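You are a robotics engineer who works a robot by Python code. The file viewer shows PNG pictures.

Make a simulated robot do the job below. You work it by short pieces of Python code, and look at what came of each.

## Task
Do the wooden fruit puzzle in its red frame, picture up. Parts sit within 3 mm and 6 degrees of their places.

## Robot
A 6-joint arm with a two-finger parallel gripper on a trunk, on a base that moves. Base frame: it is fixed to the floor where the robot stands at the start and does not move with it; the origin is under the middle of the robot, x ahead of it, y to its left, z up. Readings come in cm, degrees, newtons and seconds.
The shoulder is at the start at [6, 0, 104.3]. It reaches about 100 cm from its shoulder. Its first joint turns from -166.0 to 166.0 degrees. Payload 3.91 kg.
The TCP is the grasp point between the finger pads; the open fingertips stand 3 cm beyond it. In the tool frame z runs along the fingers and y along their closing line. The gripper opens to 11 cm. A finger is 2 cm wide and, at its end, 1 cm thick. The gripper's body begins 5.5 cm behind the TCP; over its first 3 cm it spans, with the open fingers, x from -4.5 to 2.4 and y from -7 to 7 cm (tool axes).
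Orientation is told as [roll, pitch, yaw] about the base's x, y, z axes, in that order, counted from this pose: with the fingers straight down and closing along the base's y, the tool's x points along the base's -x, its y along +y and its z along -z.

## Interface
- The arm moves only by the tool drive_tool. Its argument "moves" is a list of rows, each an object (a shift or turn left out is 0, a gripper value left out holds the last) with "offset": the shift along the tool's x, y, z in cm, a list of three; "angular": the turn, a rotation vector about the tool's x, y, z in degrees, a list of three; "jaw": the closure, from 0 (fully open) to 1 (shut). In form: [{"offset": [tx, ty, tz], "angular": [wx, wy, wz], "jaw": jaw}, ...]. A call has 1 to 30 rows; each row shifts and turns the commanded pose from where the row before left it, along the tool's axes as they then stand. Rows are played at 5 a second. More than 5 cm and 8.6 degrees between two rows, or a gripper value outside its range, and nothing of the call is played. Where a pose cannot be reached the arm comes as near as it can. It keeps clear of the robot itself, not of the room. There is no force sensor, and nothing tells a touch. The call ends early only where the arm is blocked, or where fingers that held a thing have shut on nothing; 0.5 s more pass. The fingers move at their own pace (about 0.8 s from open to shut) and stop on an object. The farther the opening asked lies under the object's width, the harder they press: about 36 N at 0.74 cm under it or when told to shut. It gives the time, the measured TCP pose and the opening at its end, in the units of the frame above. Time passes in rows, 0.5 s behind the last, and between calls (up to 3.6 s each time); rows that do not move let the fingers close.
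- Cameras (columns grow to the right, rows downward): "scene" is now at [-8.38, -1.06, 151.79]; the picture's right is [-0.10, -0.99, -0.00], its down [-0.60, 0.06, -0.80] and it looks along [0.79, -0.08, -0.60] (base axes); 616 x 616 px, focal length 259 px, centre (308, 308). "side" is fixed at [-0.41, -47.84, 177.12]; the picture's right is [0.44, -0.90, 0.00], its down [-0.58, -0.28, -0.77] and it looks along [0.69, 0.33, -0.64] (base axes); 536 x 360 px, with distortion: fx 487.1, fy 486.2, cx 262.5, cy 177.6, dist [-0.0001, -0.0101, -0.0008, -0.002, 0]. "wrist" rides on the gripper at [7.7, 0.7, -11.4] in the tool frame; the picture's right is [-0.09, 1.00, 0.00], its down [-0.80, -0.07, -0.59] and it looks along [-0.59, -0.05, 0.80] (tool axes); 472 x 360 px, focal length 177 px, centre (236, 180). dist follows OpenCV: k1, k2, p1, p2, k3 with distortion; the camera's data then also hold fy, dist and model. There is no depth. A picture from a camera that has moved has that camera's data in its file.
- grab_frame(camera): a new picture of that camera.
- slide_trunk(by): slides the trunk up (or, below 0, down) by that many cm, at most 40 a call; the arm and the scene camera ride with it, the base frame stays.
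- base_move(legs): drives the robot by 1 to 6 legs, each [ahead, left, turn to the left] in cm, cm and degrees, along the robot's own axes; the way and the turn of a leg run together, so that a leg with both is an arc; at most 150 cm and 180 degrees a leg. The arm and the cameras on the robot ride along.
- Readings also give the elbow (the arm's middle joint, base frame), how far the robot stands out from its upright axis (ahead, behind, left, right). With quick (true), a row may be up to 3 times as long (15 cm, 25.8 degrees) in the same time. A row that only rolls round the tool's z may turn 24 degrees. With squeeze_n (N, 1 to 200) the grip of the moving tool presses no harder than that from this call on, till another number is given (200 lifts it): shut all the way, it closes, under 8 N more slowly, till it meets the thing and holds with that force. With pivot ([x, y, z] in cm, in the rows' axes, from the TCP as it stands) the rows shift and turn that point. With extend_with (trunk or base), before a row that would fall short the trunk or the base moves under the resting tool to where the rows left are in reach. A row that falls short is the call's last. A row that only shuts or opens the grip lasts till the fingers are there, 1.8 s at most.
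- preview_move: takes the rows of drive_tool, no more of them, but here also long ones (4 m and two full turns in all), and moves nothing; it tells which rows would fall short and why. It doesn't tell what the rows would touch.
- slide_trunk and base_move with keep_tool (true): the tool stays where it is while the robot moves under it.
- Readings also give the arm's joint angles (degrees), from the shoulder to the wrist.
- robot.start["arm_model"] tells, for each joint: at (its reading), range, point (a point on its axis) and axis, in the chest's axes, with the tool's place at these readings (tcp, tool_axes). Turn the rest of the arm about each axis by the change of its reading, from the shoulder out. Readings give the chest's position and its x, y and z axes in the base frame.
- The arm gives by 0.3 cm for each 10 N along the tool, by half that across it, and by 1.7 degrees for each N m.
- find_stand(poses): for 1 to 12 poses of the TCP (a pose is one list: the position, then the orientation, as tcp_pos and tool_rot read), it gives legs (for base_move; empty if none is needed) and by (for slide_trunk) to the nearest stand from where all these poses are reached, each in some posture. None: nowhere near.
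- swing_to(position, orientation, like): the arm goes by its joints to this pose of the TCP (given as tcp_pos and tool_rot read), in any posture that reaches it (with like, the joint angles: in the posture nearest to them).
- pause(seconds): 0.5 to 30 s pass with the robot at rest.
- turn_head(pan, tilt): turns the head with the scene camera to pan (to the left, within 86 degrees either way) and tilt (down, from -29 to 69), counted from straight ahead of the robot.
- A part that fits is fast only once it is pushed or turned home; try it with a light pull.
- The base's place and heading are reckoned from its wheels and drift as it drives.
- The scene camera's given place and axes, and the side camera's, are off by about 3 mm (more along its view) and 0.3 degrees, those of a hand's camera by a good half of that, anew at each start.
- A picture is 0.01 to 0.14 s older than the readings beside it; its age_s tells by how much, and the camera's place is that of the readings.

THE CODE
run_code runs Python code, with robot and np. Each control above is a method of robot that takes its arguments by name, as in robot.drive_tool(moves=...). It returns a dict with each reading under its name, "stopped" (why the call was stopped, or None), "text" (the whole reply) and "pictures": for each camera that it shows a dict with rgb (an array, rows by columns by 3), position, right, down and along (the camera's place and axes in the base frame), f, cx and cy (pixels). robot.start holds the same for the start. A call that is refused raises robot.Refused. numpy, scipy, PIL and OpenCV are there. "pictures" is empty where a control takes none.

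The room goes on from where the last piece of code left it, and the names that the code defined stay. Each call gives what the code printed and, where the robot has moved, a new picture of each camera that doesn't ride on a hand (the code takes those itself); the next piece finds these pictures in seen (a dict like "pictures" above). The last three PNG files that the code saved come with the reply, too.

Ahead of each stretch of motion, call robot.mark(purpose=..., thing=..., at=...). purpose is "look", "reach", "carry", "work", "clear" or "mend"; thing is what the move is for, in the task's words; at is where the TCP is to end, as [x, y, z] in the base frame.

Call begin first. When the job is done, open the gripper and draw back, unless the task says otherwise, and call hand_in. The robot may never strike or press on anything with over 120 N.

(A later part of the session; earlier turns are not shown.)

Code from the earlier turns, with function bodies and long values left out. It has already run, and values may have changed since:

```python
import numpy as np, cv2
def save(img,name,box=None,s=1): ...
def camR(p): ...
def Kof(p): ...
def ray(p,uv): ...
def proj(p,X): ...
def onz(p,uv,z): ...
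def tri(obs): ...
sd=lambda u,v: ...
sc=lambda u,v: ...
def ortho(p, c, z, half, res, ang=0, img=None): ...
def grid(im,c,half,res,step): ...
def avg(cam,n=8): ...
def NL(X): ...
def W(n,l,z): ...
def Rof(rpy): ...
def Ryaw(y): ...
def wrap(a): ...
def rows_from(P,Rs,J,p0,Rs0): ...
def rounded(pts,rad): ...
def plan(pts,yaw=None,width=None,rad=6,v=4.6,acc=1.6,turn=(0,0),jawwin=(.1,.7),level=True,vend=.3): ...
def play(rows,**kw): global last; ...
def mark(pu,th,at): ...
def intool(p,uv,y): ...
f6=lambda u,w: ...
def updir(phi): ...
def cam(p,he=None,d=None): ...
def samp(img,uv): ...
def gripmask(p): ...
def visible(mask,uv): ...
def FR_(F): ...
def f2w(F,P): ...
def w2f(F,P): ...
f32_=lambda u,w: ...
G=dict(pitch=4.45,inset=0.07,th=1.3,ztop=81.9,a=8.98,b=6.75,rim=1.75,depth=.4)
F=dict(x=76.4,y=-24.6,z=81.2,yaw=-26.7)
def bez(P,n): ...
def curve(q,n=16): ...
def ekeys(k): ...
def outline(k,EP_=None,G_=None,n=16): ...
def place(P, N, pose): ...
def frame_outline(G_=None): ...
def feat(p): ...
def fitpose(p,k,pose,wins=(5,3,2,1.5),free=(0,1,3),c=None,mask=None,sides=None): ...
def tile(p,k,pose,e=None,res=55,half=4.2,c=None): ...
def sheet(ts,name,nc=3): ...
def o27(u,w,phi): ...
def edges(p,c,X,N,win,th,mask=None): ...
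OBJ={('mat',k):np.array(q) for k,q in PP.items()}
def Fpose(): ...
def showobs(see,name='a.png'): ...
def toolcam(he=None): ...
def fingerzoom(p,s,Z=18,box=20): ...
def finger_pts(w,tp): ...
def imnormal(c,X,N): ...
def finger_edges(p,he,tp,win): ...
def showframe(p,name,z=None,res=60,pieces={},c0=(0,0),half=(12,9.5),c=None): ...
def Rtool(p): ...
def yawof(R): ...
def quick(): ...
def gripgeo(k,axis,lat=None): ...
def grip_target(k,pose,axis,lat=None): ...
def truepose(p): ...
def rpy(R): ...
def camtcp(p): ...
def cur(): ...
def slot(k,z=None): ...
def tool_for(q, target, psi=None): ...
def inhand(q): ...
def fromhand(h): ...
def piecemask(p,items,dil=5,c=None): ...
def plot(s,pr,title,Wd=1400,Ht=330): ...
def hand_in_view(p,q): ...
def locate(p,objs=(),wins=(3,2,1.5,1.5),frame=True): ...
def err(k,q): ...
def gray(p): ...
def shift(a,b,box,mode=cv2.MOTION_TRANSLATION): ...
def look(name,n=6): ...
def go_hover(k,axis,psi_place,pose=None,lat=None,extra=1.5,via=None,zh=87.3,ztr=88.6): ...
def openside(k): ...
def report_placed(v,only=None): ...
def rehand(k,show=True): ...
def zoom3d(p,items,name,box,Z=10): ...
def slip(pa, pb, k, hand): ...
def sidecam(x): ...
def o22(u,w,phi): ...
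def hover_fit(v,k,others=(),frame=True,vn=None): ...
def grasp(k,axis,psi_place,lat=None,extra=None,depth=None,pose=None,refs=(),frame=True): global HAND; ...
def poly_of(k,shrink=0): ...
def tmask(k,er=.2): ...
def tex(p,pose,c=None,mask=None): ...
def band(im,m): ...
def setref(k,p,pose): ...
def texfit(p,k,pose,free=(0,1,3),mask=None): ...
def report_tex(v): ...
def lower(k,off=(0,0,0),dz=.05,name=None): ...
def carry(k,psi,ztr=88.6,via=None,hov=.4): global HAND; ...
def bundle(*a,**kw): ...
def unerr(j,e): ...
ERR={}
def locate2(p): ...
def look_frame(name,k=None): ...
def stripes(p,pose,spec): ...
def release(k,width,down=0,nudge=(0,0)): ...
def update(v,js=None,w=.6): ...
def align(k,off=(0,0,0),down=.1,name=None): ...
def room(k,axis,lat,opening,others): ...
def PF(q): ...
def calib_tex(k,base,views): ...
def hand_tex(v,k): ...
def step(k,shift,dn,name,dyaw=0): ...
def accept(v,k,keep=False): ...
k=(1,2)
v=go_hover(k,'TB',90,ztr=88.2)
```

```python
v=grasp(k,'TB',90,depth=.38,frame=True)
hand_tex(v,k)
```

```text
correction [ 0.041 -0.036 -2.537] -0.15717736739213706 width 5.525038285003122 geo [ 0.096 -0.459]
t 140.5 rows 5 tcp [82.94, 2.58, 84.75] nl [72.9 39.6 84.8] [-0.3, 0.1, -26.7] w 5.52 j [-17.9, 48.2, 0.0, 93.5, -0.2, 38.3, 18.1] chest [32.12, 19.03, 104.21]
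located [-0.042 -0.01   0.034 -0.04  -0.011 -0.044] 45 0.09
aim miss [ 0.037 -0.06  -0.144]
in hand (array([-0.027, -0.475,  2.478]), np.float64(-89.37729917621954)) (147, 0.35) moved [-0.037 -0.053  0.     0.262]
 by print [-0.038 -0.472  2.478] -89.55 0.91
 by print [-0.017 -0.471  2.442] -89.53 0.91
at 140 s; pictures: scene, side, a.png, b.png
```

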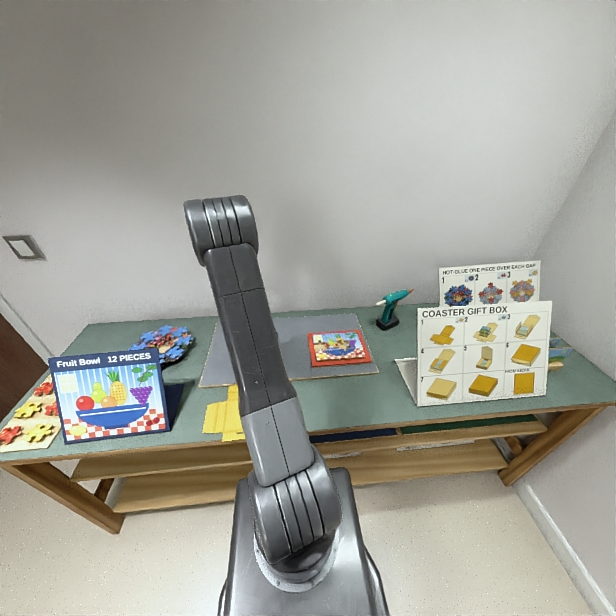

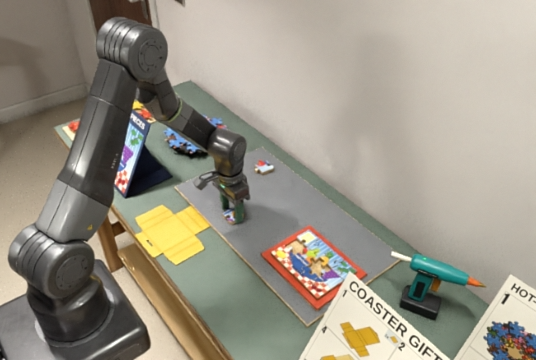

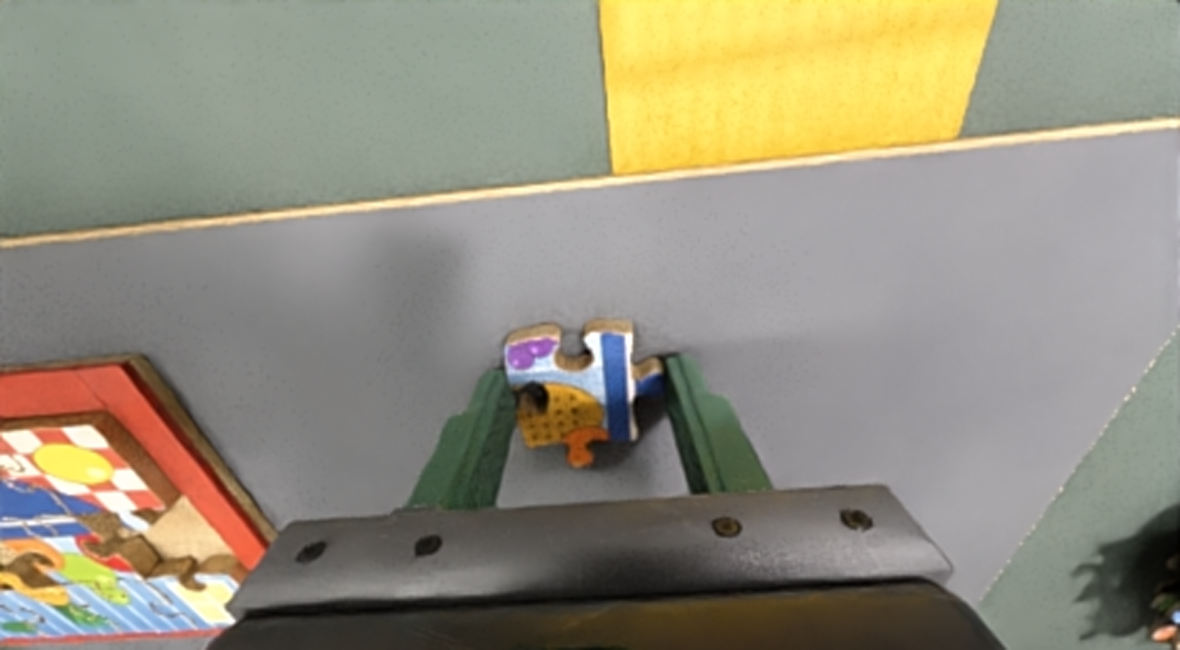

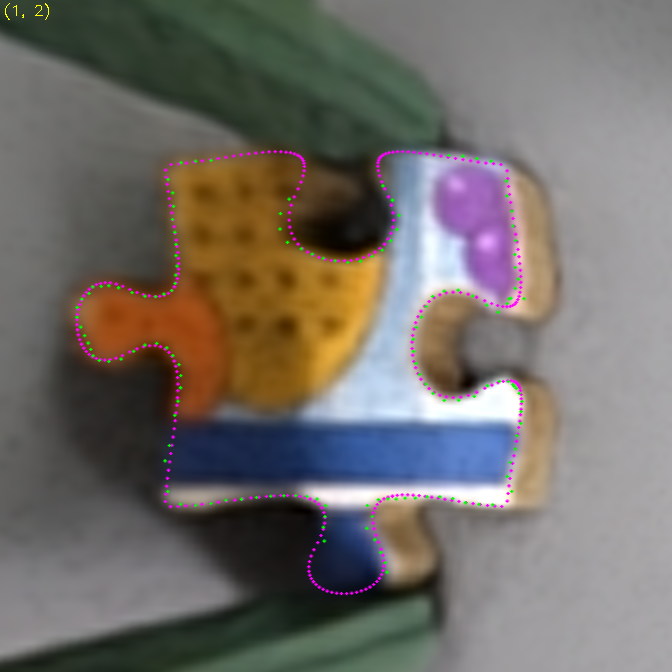

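```python
HAND=(np.array([-.03,-.47,2.465]),-89.5)
v=carry(k,90,hov=.35); hand_tex(v,k); print(err(k,fromhand(HAND)))
```

```text
t 144.6 rows 15 tcp [74.96, -25.83, 86.9] nl [78.6 10.6 86.9] [0.0, 0.4, 63.2] w 5.52 j [14.8, 52.9, 0.0, 76.4, -0.4, 50.6, -104.5] chest [32.13, 18.75, 104.23]
located [ 0.011 -0.008  0.121 -0.026  0.006  0.086] 116 0.15
with print [ 0.023 -0.017  0.121  0.012  0.061  0.063] 5
hand (array([-0.03 , -0.47 ,  2.465]), -89.5) now (array([-0.029, -0.459,  2.465]), np.float64(-89.20316333834892)) (146, 0.39) slip [-0.054  0.043  0.008  0.06  -0.119 -0.082] 
err [-0.071  0.09   1.633  0.43 ] tilt [ 0.164  0.282 63.265]
 print of (2, 1) [-0.071 -0.055  0.    -0.693] 1550 0.86
 print of (2, 2) [-0.051  0.055  0.    -0.066] 2706 0.85
 print of (0, 2) [-0.086 -0.064  0.     0.349] 2308 0.85
 print of (0, 3) [ 0.025 -0.047  0.     0.502] 5675 0.94
 print of (2, 3) [-0.039 -0.041  0.     0.078] 5137 0.94
 print of (1, 3) [ 0.018 -0.066  0.    -0.376] 6175 0.91
 print of (1, 1) [-0.071 -0.034  0.     0.192] 1591 0.89
 by print [-0.027 -0.471  2.465] -89.61 0.85
 by print [-0.006 -0.469  2.43 ] -89.57 0.85
[-0.072  0.101  1.633  0.133]
at 145 s; pictures: scene, side, a.png, b.png
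```

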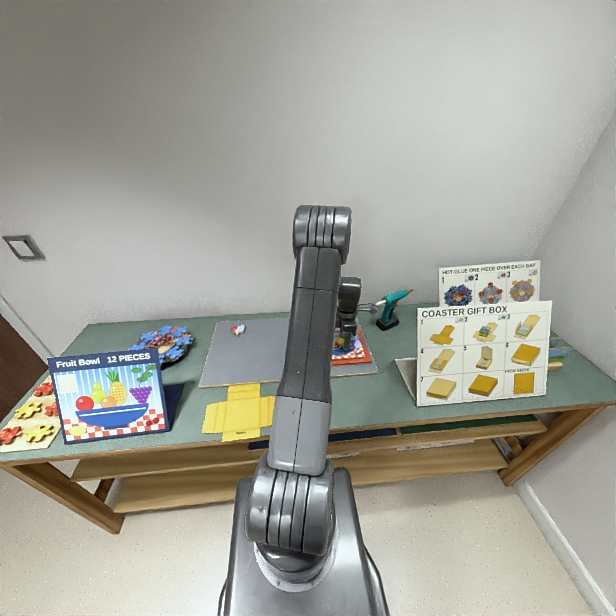

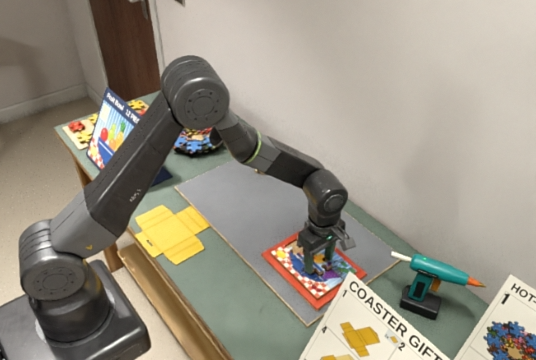

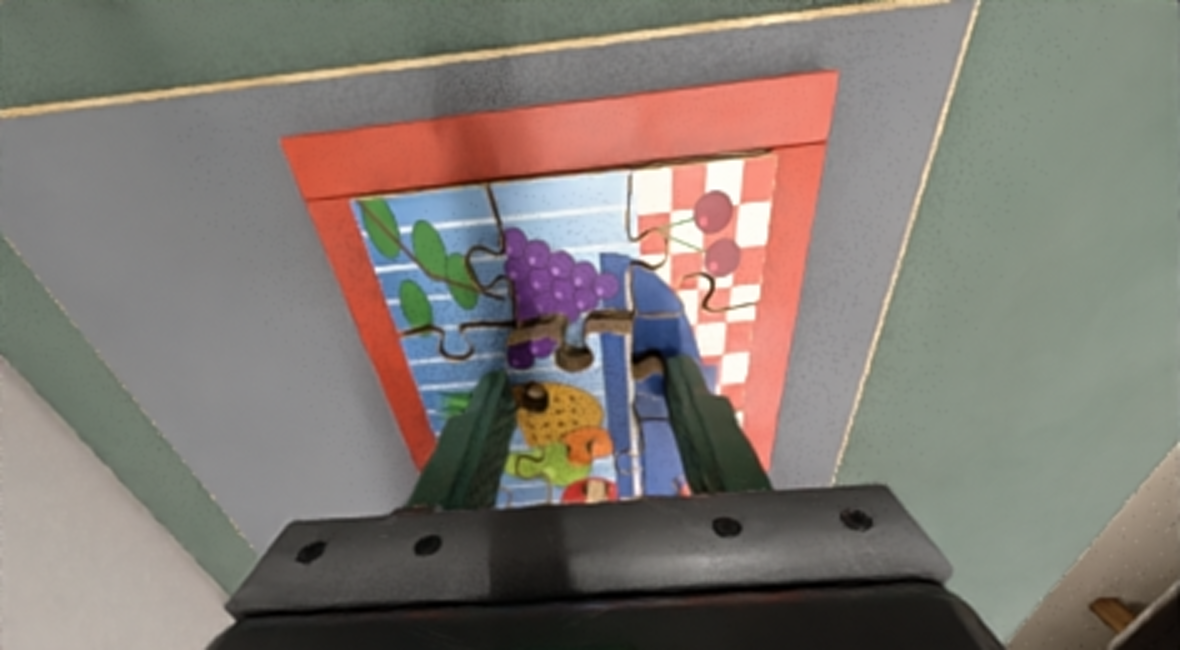

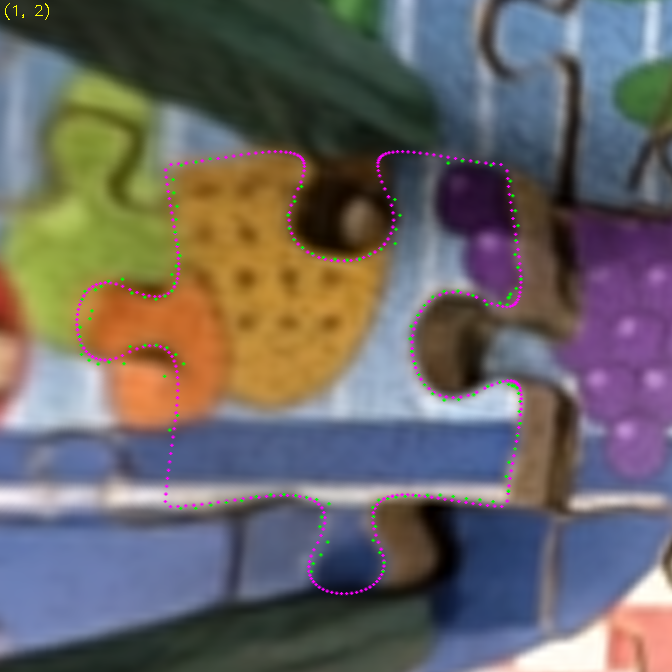

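```python
HAND=(np.array([-.022,-.468,2.455]),-89.5)
v=align(k,(-.04,0,0),.24)
```

```text
move [ 0.023 -0.099 -1.643] -0.1327708296683454
t 145.4 rows 3 tcp [74.74, -25.96, 86.55] nl [78.4 10.4 86.6] [0.0, 0.4, 63.2] w 5.52 j [14.9, 53.1, 0.0, 76.7, -0.4, 50.1, -104.7] chest [32.13, 18.74, 104.23]
located [ 0.031 -0.086  0.138 -0.058 -0.     0.057] 116 0.16
with print [ 0.04  -0.095  0.14  -0.026  0.041  0.023] 5
err [ 0.005 -0.03   1.352  0.179]
 print of (2, 1) [-0.092 -0.012  0.    -0.036] 1588 0.93
 print of (2, 2) [-0.046  0.062  0.    -0.246] 2326 0.85
 print of (0, 2) [-0.092 -0.101  0.     0.132] 2287 0.87
 print of (0, 3) [ 0.023 -0.046  0.     0.536] 5675 0.94
 print of (2, 3) [-0.04  -0.038  0.     0.02 ] 5137 0.94
 print of (1, 3) [ 0.018 -0.064  0.    -0.367] 6141 0.91
 print of (1, 1) [-0.057 -0.034  0.     0.552] 1659 0.92
at 145 s; pictures: scene, side
```

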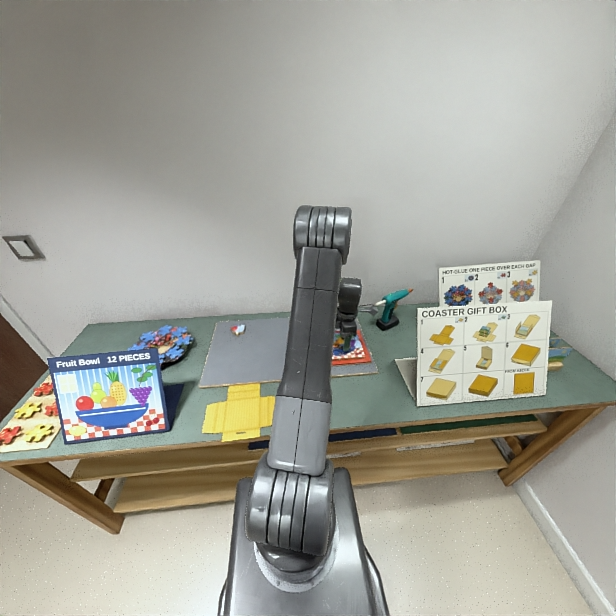

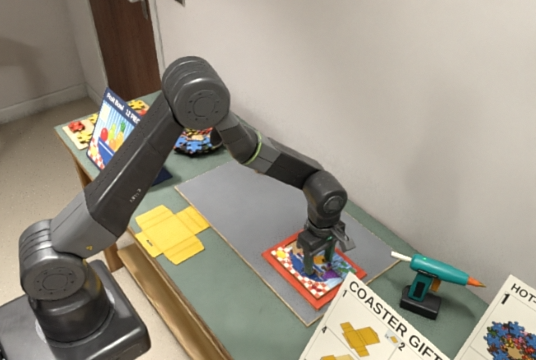

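```python
v=step(k,(-.022,.015),[.06,.14,.22,.3,.4,.52,.6],'s12')
print('tips above tops',cur()[0][2]-3-G['zin'])
```

```text
t 147.1 rows 7 tcp [74.72, -25.91, 85.96] nl [78.4 10.4 86. ] [0.0, 0.4, 63.2] w 5.52 j [14.9, 53.7, 0.0, 76.7, -0.4, 49.6, -104.7] chest [32.13, 18.75, 104.23]
located [ 0.06   0.047  0.042 -0.01  -0.004  0.102] 115 0.11
with print [ 0.054  0.053  0.036 -0.036 -0.042  0.112] 5
moved [ 0.022  0.004 -0.576] slip px [ 0.009  0.     0.034 -0.028 -0.012 -0.01 ] err [ 0.027 -0.026  0.777  0.088]
 print of (2, 1) [-0.035 -0.012  0.    -0.921] 1378 0.94
 print of (2, 2) [-0.045  0.039  0.    -0.362] 2077 0.91
 print of (0, 2) [-0.048  0.005  0.     0.316] 2073 0.84
 print of (0, 3) [ 0.029 -0.042  0.     0.293] 5675 0.94
 print of (2, 3) [-0.044 -0.047  0.    -0.076] 5137 0.94
 print of (1, 3) [ 0.023 -0.048  0.    -0.694] 5985 0.91
 print of (1, 1) [-0.06  -0.02   0.    -0.172] 1676 0.92
tips above tops 0.23333084819894623
at 147 s; pictures: scene, side, a.png
```

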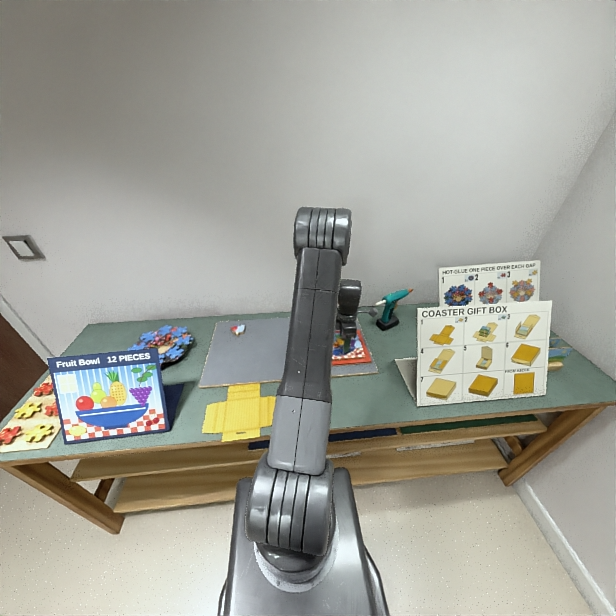

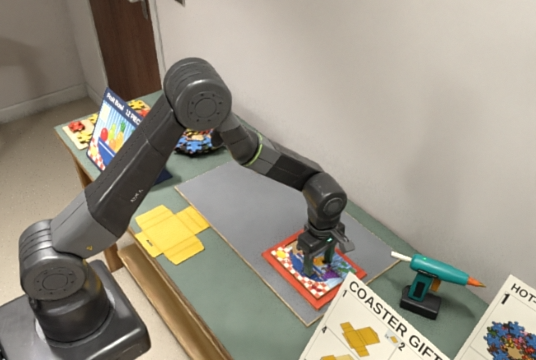

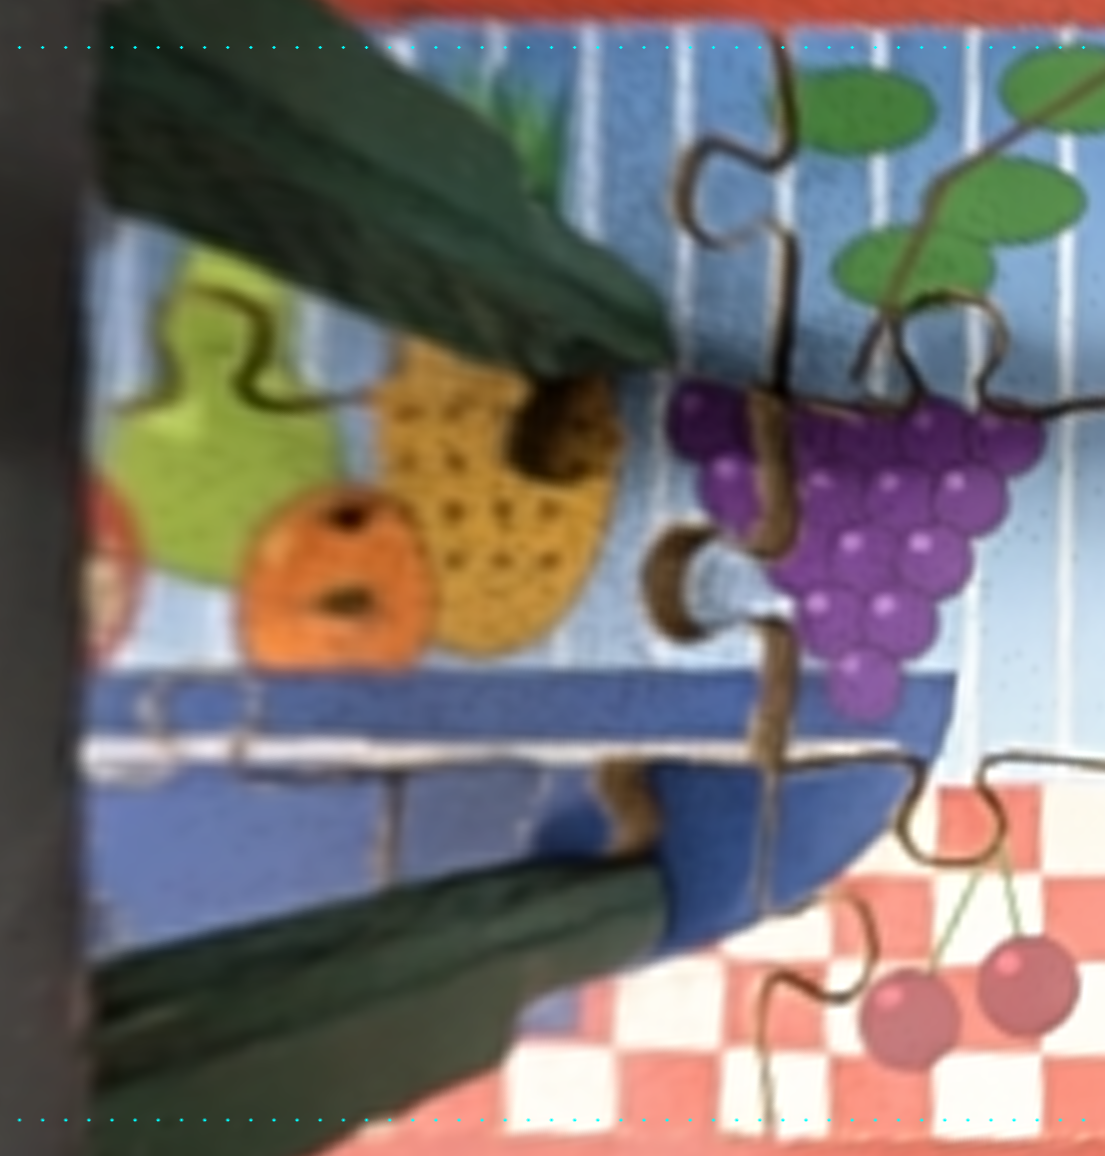

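```python
v=release(k,6.95,.05,(-.02,.01)); accept(v,k,True)
```

```text
t 148.0 rows 2 tcp [74.74, -25.86, 85.97] nl [78.4 10.5 86. ] [0.1, 0.3, 63.2] w 6.9 j [14.9, 53.7, 0.0, 76.7, -0.4, 49.6, -104.7] chest [32.13, 18.75, 104.23]
located [ 0.064  0.051  0.046 -0.007 -0.004  0.163] 107 0.13
with print [ 0.06   0.054  0.034 -0.055 -0.025  0.148] 6
settle px [ 0.198 -4.038 -0.93   0.006 -0.004 -0.817] hand moved [-0.055 -0.004  0.012] hand err [-0.029 -0.033  0.788  0.124]
 print of (2, 1) [-0.042 -0.013  0.    -1.043] 2326 0.82
 print of (2, 2) [-0.029  0.072  0.    -1.57 ] 3036 0.66
 print of (0, 2) [-0.051 -0.004  0.     0.568] 2199 0.83
 print of (0, 1) [ 0.005 -0.053  0.    -0.549] 1075 0.91
 print of (0, 3) [ 0.024 -0.043  0.     0.358] 5675 0.94
 print of (2, 3) [-0.045 -0.044  0.    -0.12 ] 5137 0.94
 print of (1, 3) [ 0.021 -0.05   0.    -0.557] 6388 0.91
 print of (1, 1) [-0.057 -0.018  0.     0.372] 3382 0.92
 print of (1, 2) [-0.036 -0.035  0.     0.182] 5182 0.87
laid (1, 2) [-0.036 -0.035  0.     0.178] 0.87 free z [-0.019 -0.036  0.031  0.221]
at 148 s; pictures: scene, side, a.png, b.png
```

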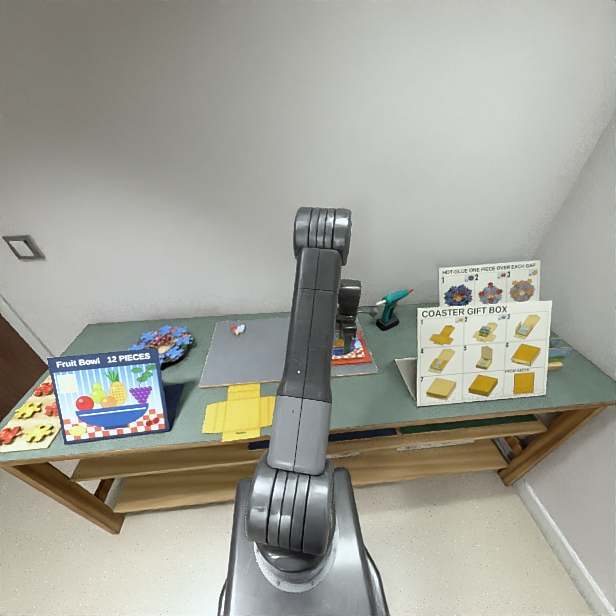

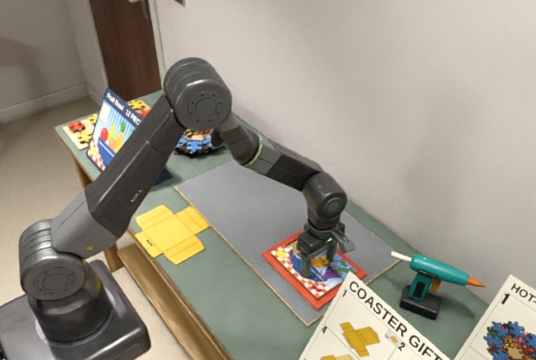

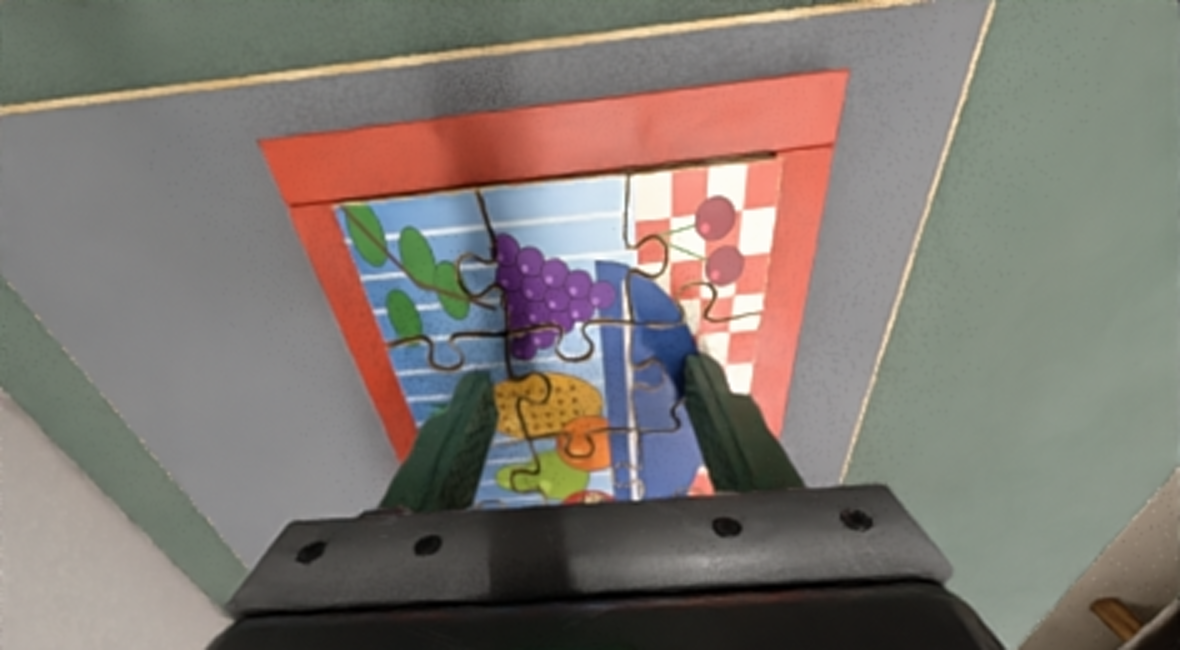

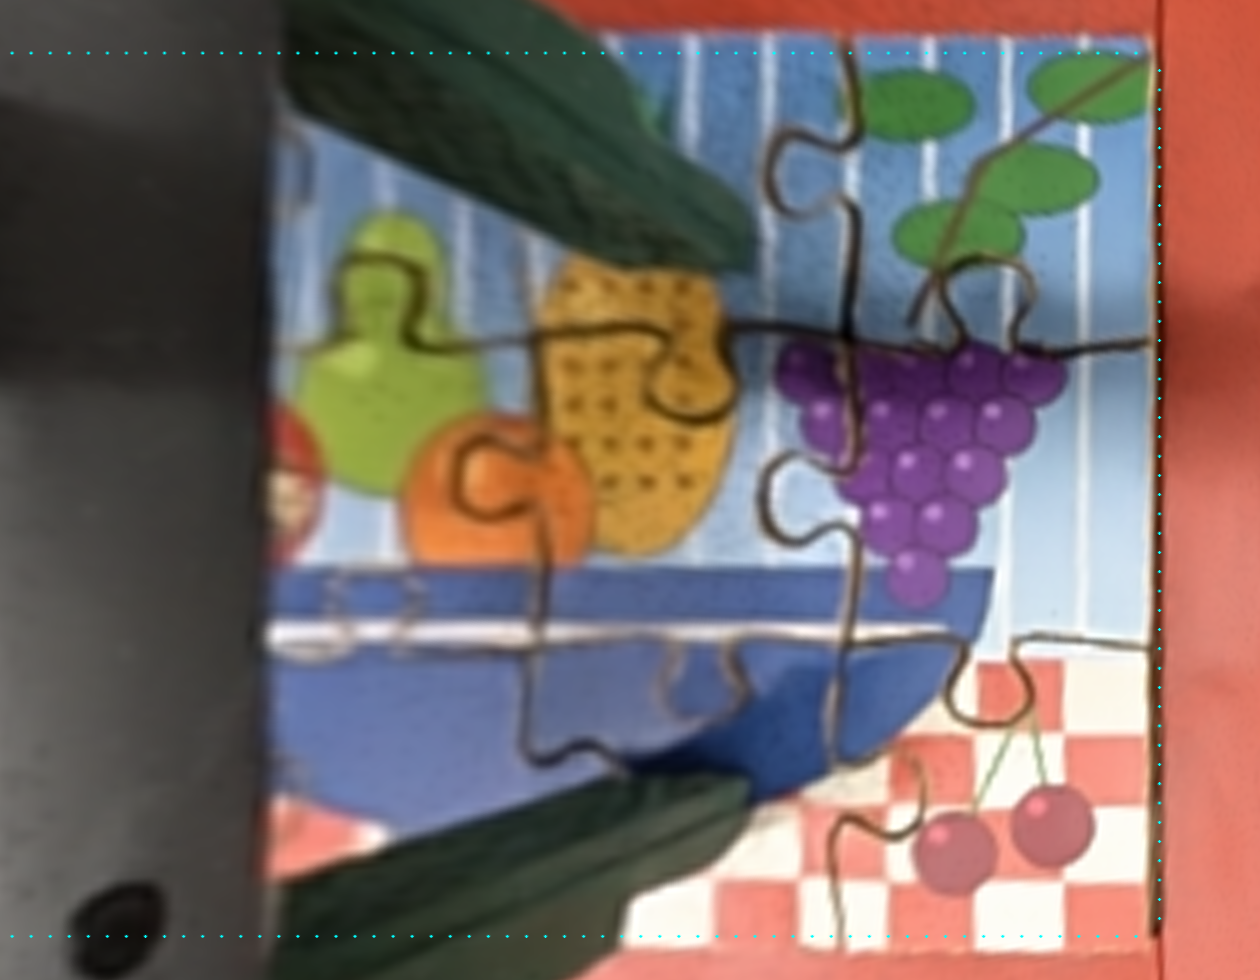

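```python
update(v,[(0,3),(2,3),(1,3),(1,1)],.5)
k=(1,0)
v=go_hover(k,'TB',-90,lat=-.08,extra=1.4)
hover_fit(v,k,[],frame=False)
calib_tex(k,'h10',['over','h20','g20','h01','g01','h00','g00','h23'])
```

```text
t 151.8 rows 14 tcp [105.26, 3.61, 87.27] nl [92.4 50.5 87.3] [0.2, 0.0, 56.8] w 6.9 j [-21.6, 65.9, 0.0, 46.6, 0.0, 67.5, -62.1] chest [32.25, 19.15, 104.12]
(1, 0) [ 0.061 -0.044  0.     0.105] (166, 0.32)
HE [ 0.173  0.102 -0.119  0.155 -0.103 -0.     0.052  0.   ] TP [0.071 0.97 ]
G ['pitch', 'inset', 'th', 'ztop', 'a', 'b', 'rim', 'eb', 'zin'] [ 4.404  0.065  1.146 82.259  8.826  6.659  1.671  0.567 82.854] +- [0.006 0.002 0.011 0.038 0.013 0.009 0.004 0.044 1.   ]
F [ 76.327 -24.176  82.03  -26.379] [0.022 0.024 0.038 0.06 ] {0: array([ 0.028, -0.082, -0.242])}
worst []
d [-0.052  0.034  0.013 -0.004  0.016 -0.01 ]
  h10 view [-0.483  0.067] edge-print [-0.001  0.   ] -0.01 (165, 0.29) 1.0
  over view [-1.162  0.512] edge-print [-0.021 -0.017] 0.67 (162, 0.22) 0.86
  h20 view [-1.652  0.284] edge-print [-0.041  0.005] 0.02 (154, 0.27) 0.92
  g20 view [-2.003  0.336] edge-print [-0.06   0.001] 0.47 (122, 0.27) 0.92
  h01 view [-0.574  0.602] edge-print [ 0.019 -0.005] 0.06 (163, 0.35) 0.95
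  g01 view [-0.69   0.703] edge-print [ 0.027 -0.018] 0.33 (116, 0.32) 0.94
  h00 view [-0.233  1.092] edge-print [0.022 0.027] 0.17 (149, 0.31) 0.97
  g00 view [-0.293  1.266] edge-print [0.019 0.003] 0.44 (90, 0.29) 0.96
  h23 view [-0.894  0.145] edge-print [ 0.015 -0.012] -0.0 (93, 0.25) 0.94
 offset [ 0.028 -0.02   0.036] 0.22355833996729588
at 152 s; pictures: scene, side, a.png, b.png
```

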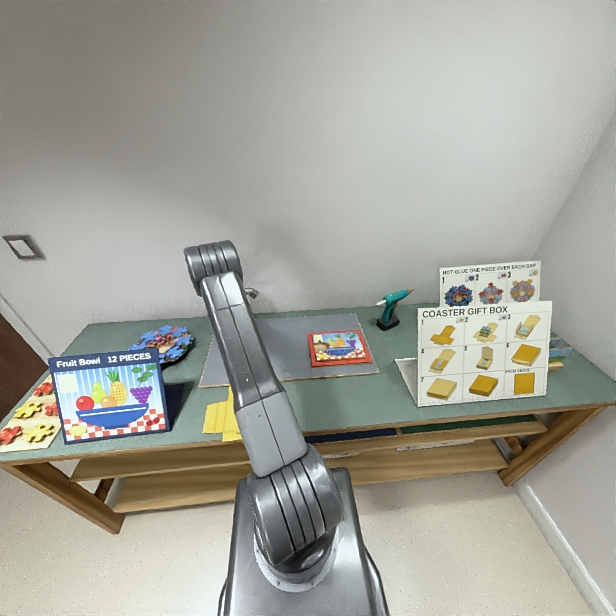

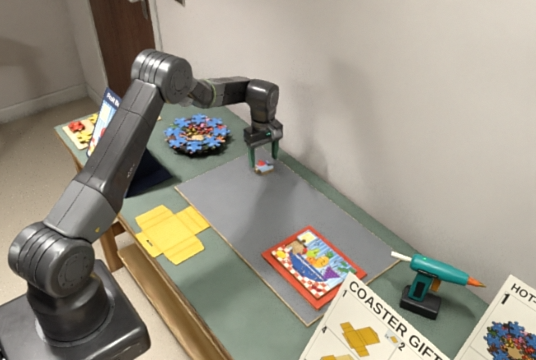

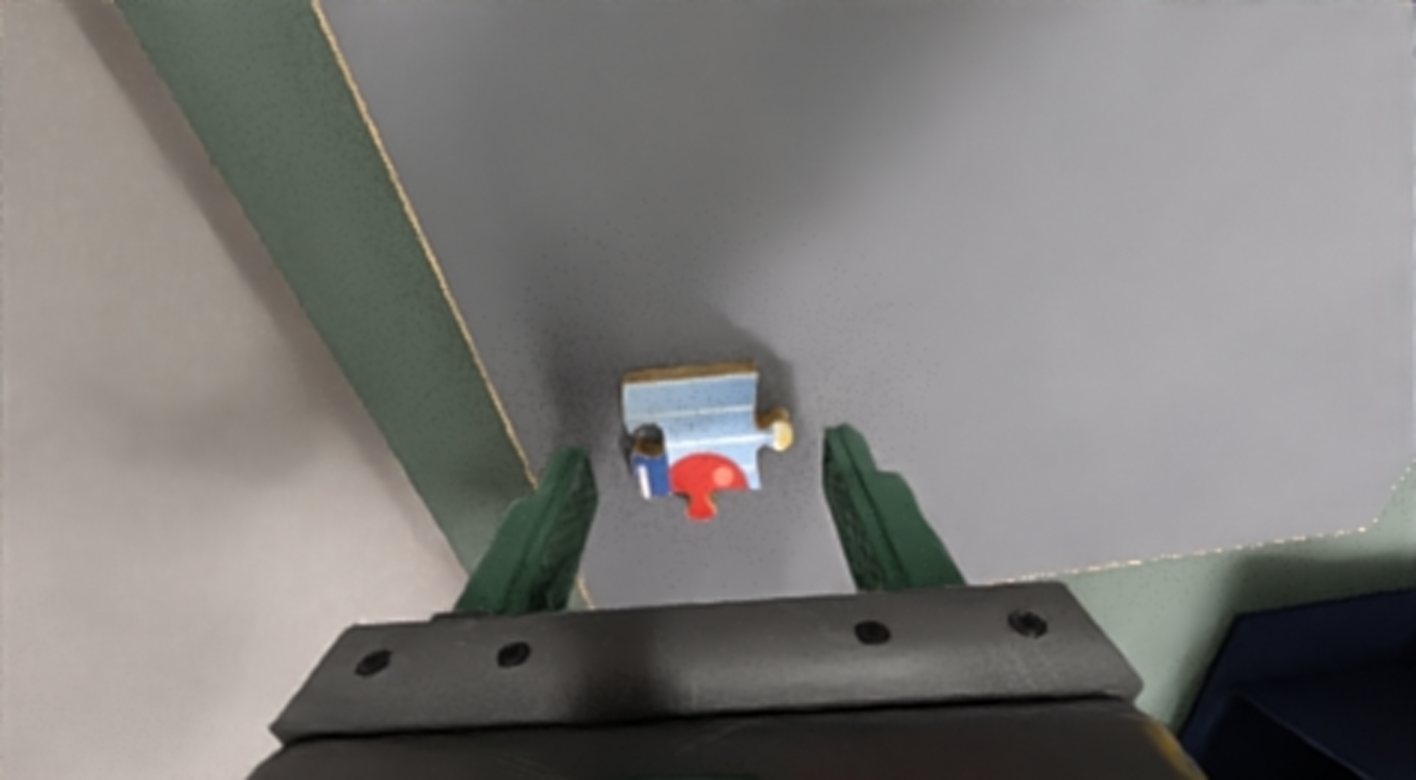

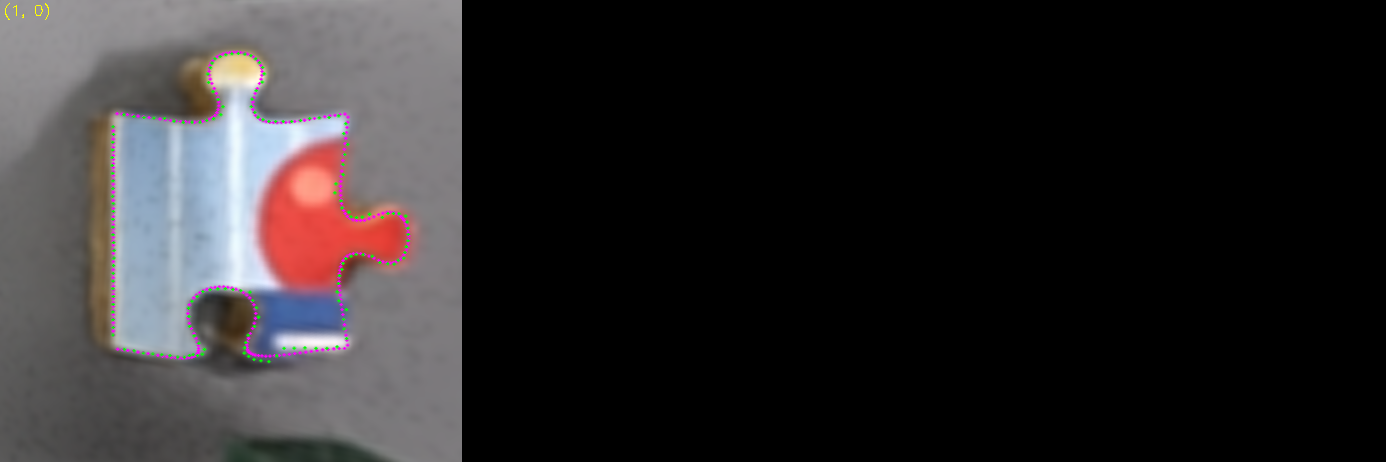

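```python
v=grasp(k,'TB',-90,lat=-.08,depth=.38,frame=False)
hand_tex(v,k)
print(stripes(v,fromhand(HAND),[(-1,-1.9,-.6),(-1,.6,1.8),(0,-.8,.4),(0,1,2.4)]))
```

```text
correction [-0.074  0.102 -2.404] 0.016664440421095605 width 5.561640758217758 geo [-0.08  0.47]
t 154.6 rows 5 tcp [105.24, 3.75, 84.91] nl [92.3 50.6 84.9] [0.2, 0.4, 56.9] w 5.55 j [-21.7, 67.7, 0.0, 47.1, -0.3, 65.4, -61.8] chest [32.25, 19.15, 104.12]
aim miss [-0.    -0.016  0.057]
in hand (array([-0.116, -0.46 ,  2.675]), np.float64(90.10209038208886)) (133, 0.32) moved [-0.008  0.009  0.     0.061]
 by print [-0.134 -0.495  2.674] 90.48 0.94
 by print [-0.159 -0.502  2.718] 90.53 0.94
[0.186 0.095 0.079 0.086]
at 155 s; pictures: scene, side, a.png, b.png
```

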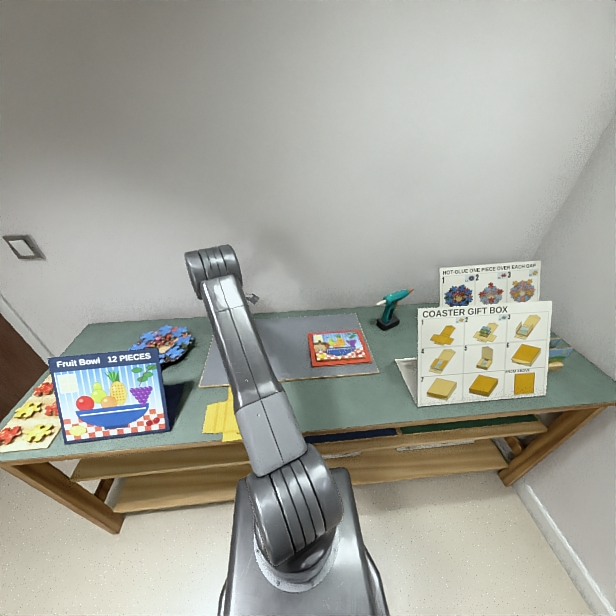

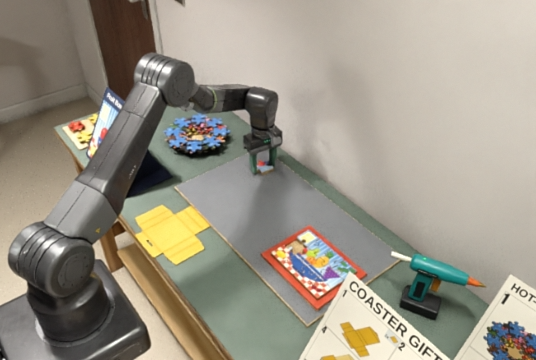

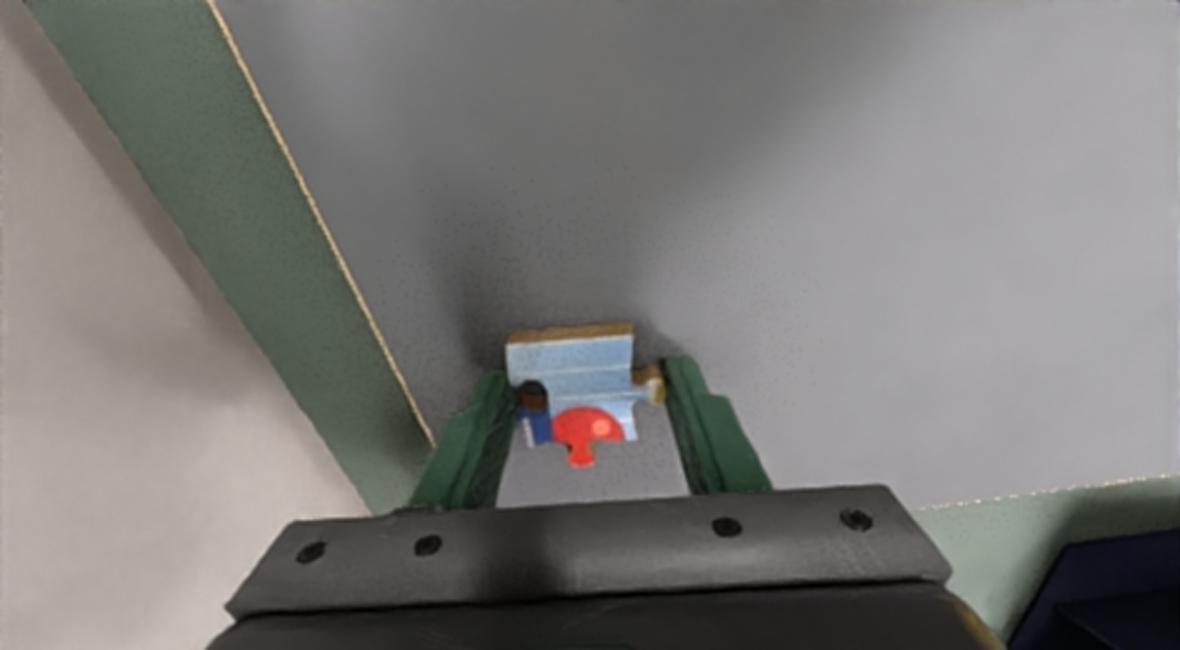

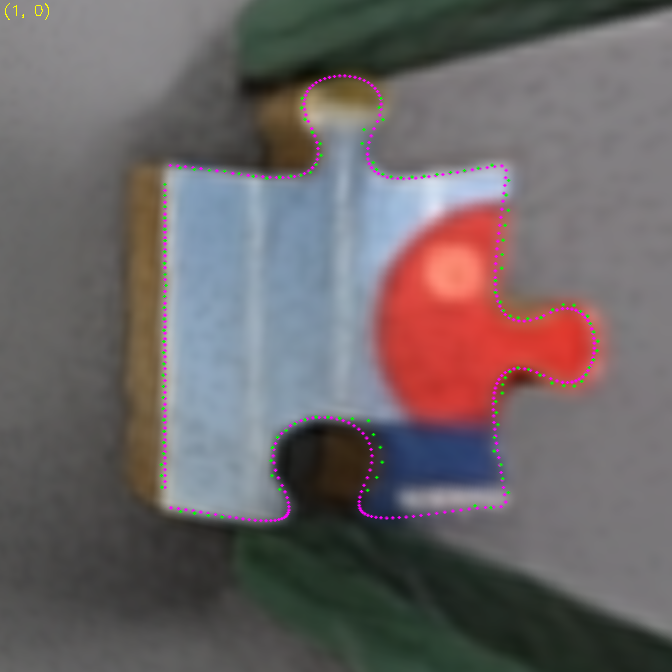

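```python
HAND=(np.array([-.14,-.475,2.69]),90.1)
v=carry(k,-90,hov=.35); hand_tex(v,k); print(err(k,fromhand(HAND)))
```

```text
t 160.6 rows 25 tcp [79.71, -18.1, 86.94] nl [79.3 19.6 86.9] [0.2, -0.1, -116.3] w 5.55 j [5.6, 51.0, 0.0, 80.7, -0.2, 48.0, 84.1] chest [32.22, 18.91, 104.21]
located [ 0.058 -0.093  0.039 -0.024 -0.019  0.018] 82 0.16
with print [ 0.068 -0.109  0.04   0.002  0.034  0.041] 2
hand (array([-0.14 , -0.475,  2.69 ]), 90.10000000000002) now (array([-0.12 , -0.469,  2.69 ]), np.float64(90.19790667758954)) (129, 0.46) slip [-0.199 -0.047 -0.063  0.237 -0.069  0.209] 
err [-0.121 -0.111  1.398  0.289] tilt [   0.218   -0.251 -116.287]
 print of (2, 0) [-0.031  0.046  0.    -0.749] 2440 0.91
 print of (2, 1) [-0.144  0.008  0.    -2.215] 1196 0.94
 print of (0, 1) [ 0.014 -0.021  0.     0.621] 1047 0.85
 print of (0, 0) [-0.037 -0.071  0.     0.3  ] 2321 0.94
 print of (1, 1) [-0.02   0.003  0.     1.649] 1984 0.89
 by print [-0.138 -0.496  2.69 ] 90.18 0.91
 by print [-0.055 -0.474  2.541] 90.07 0.91
[-0.101 -0.117  1.398  0.191]
at 161 s; pictures: scene, side, a.png, b.png
```

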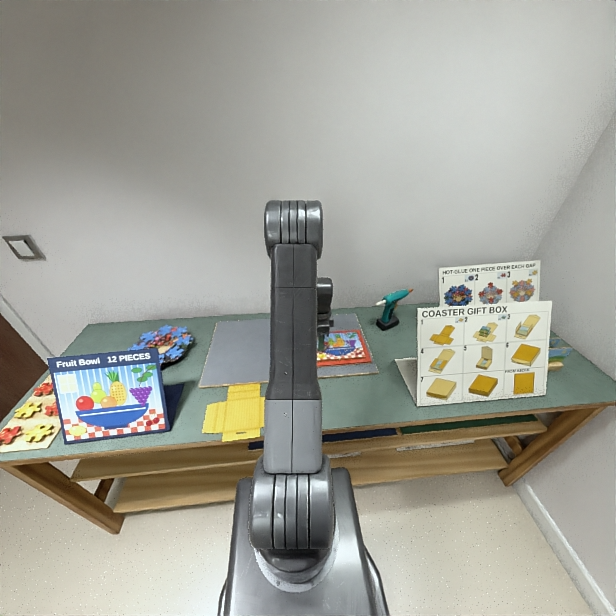

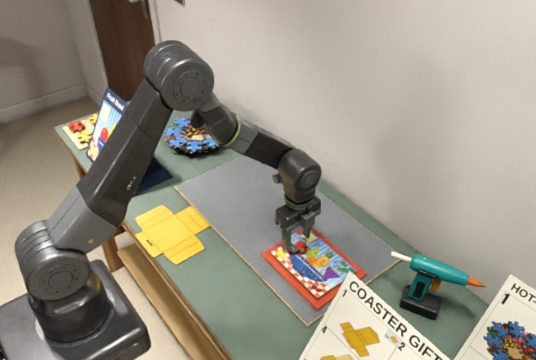

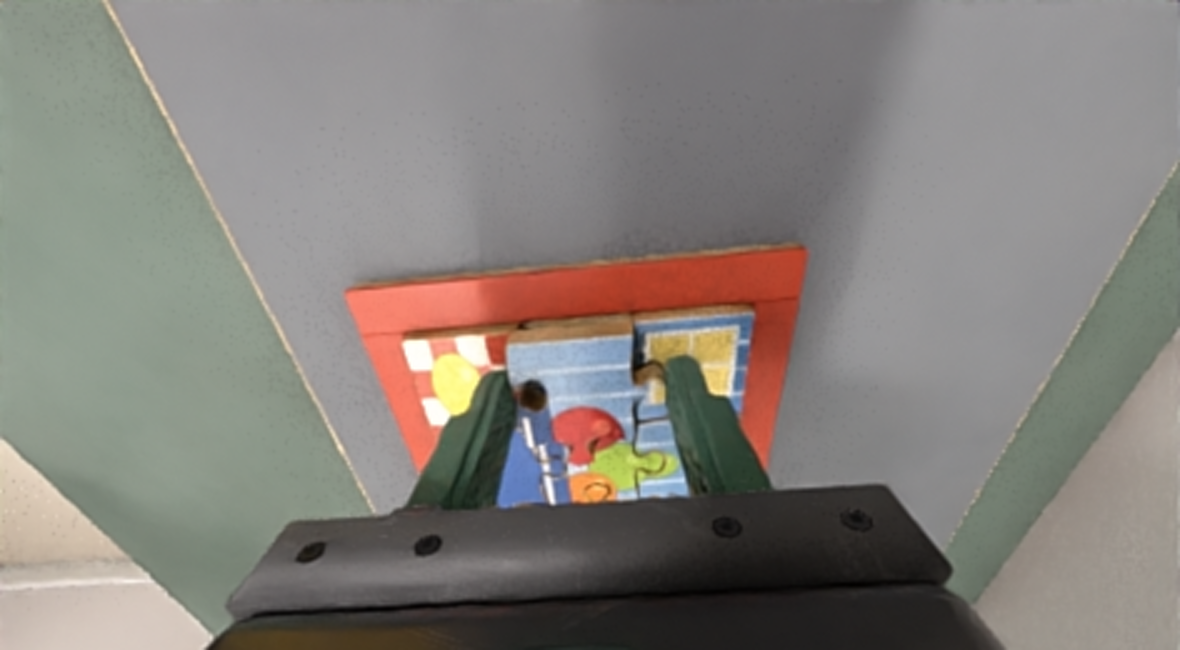

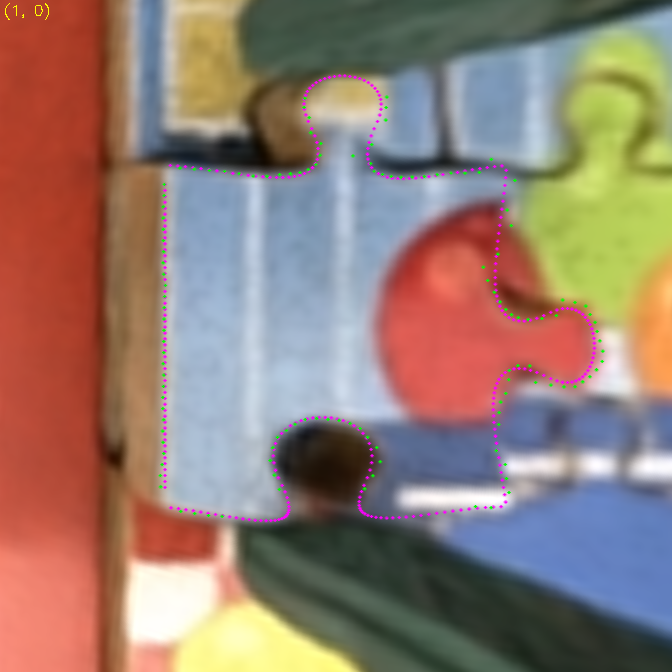

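```python
import inspect
print(cur(), HAND, k)
```

```text
(array([ 79.686, -18.186,  86.939]), array([[ 0.443,  0.897,  0.001],
       [ 0.897, -0.443, -0.006],
       [-0.004,  0.004, -1.   ]]), -116.28724424769187) (array([-0.14 , -0.475,  2.69 ]), 90.10000000000002) (1, 0)
at 161 s; pictures: none, as the robot has not moved
```

```python
HAND=(np.array([-.12,-.475,2.65]),90.15)
print(err(k,fromhand(HAND)))
v=align(k,(-.02,-.01,0),.1)
hand_tex(v,k)
showframe(v,'a.png',z=G['zin'],res=85,c0=(w2f(F,slot(k)[:3])[0]*.8,0),half=(6.5,6.8))
save(v['rgb'],'b.png',(60,0,412,260),3)
```

```text
[-0.121 -0.117  1.438  0.241]
move [ 0.103  0.107 -1.438] -0.2413424151661161
t 161.4 rows 3 tcp [79.76, -18.38, 86.79] nl [79.5 19.4 86.8] [0.1, -0.1, -116.8] w 5.55 j [5.7, 51.4, 0.0, 80.2, -0.1, 48.1, 84.4] chest [32.22, 18.9, 104.21]
located [-0.058  0.111  0.051  0.024  0.035  0.025] 89 0.22
with print [-0.059  0.093  0.058  0.034  0.059  0.05 ] 2
err [ 0.017  0.073  1.28  -0.23 ]
 print of (2, 0) [-0.057  0.066  0.    -0.229] 2793 0.92
 print of (2, 1) [-0.063  0.02   0.    -0.255] 995 0.95
 print of (0, 1) [-0.024 -0.017  0.     1.023] 1158 0.89
 print of (0, 0) [-0.051 -0.066  0.     0.556] 2268 0.96
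 print of (1, 1) [-0.017  0.027  0.     0.878] 1842 0.89
 by print [-0.114 -0.493  2.65 ] 90.23 0.91
 by print [-0.057 -0.477  2.548] 90.14 0.91
at 161 s; pictures: scene, side, a.png, b.png
```

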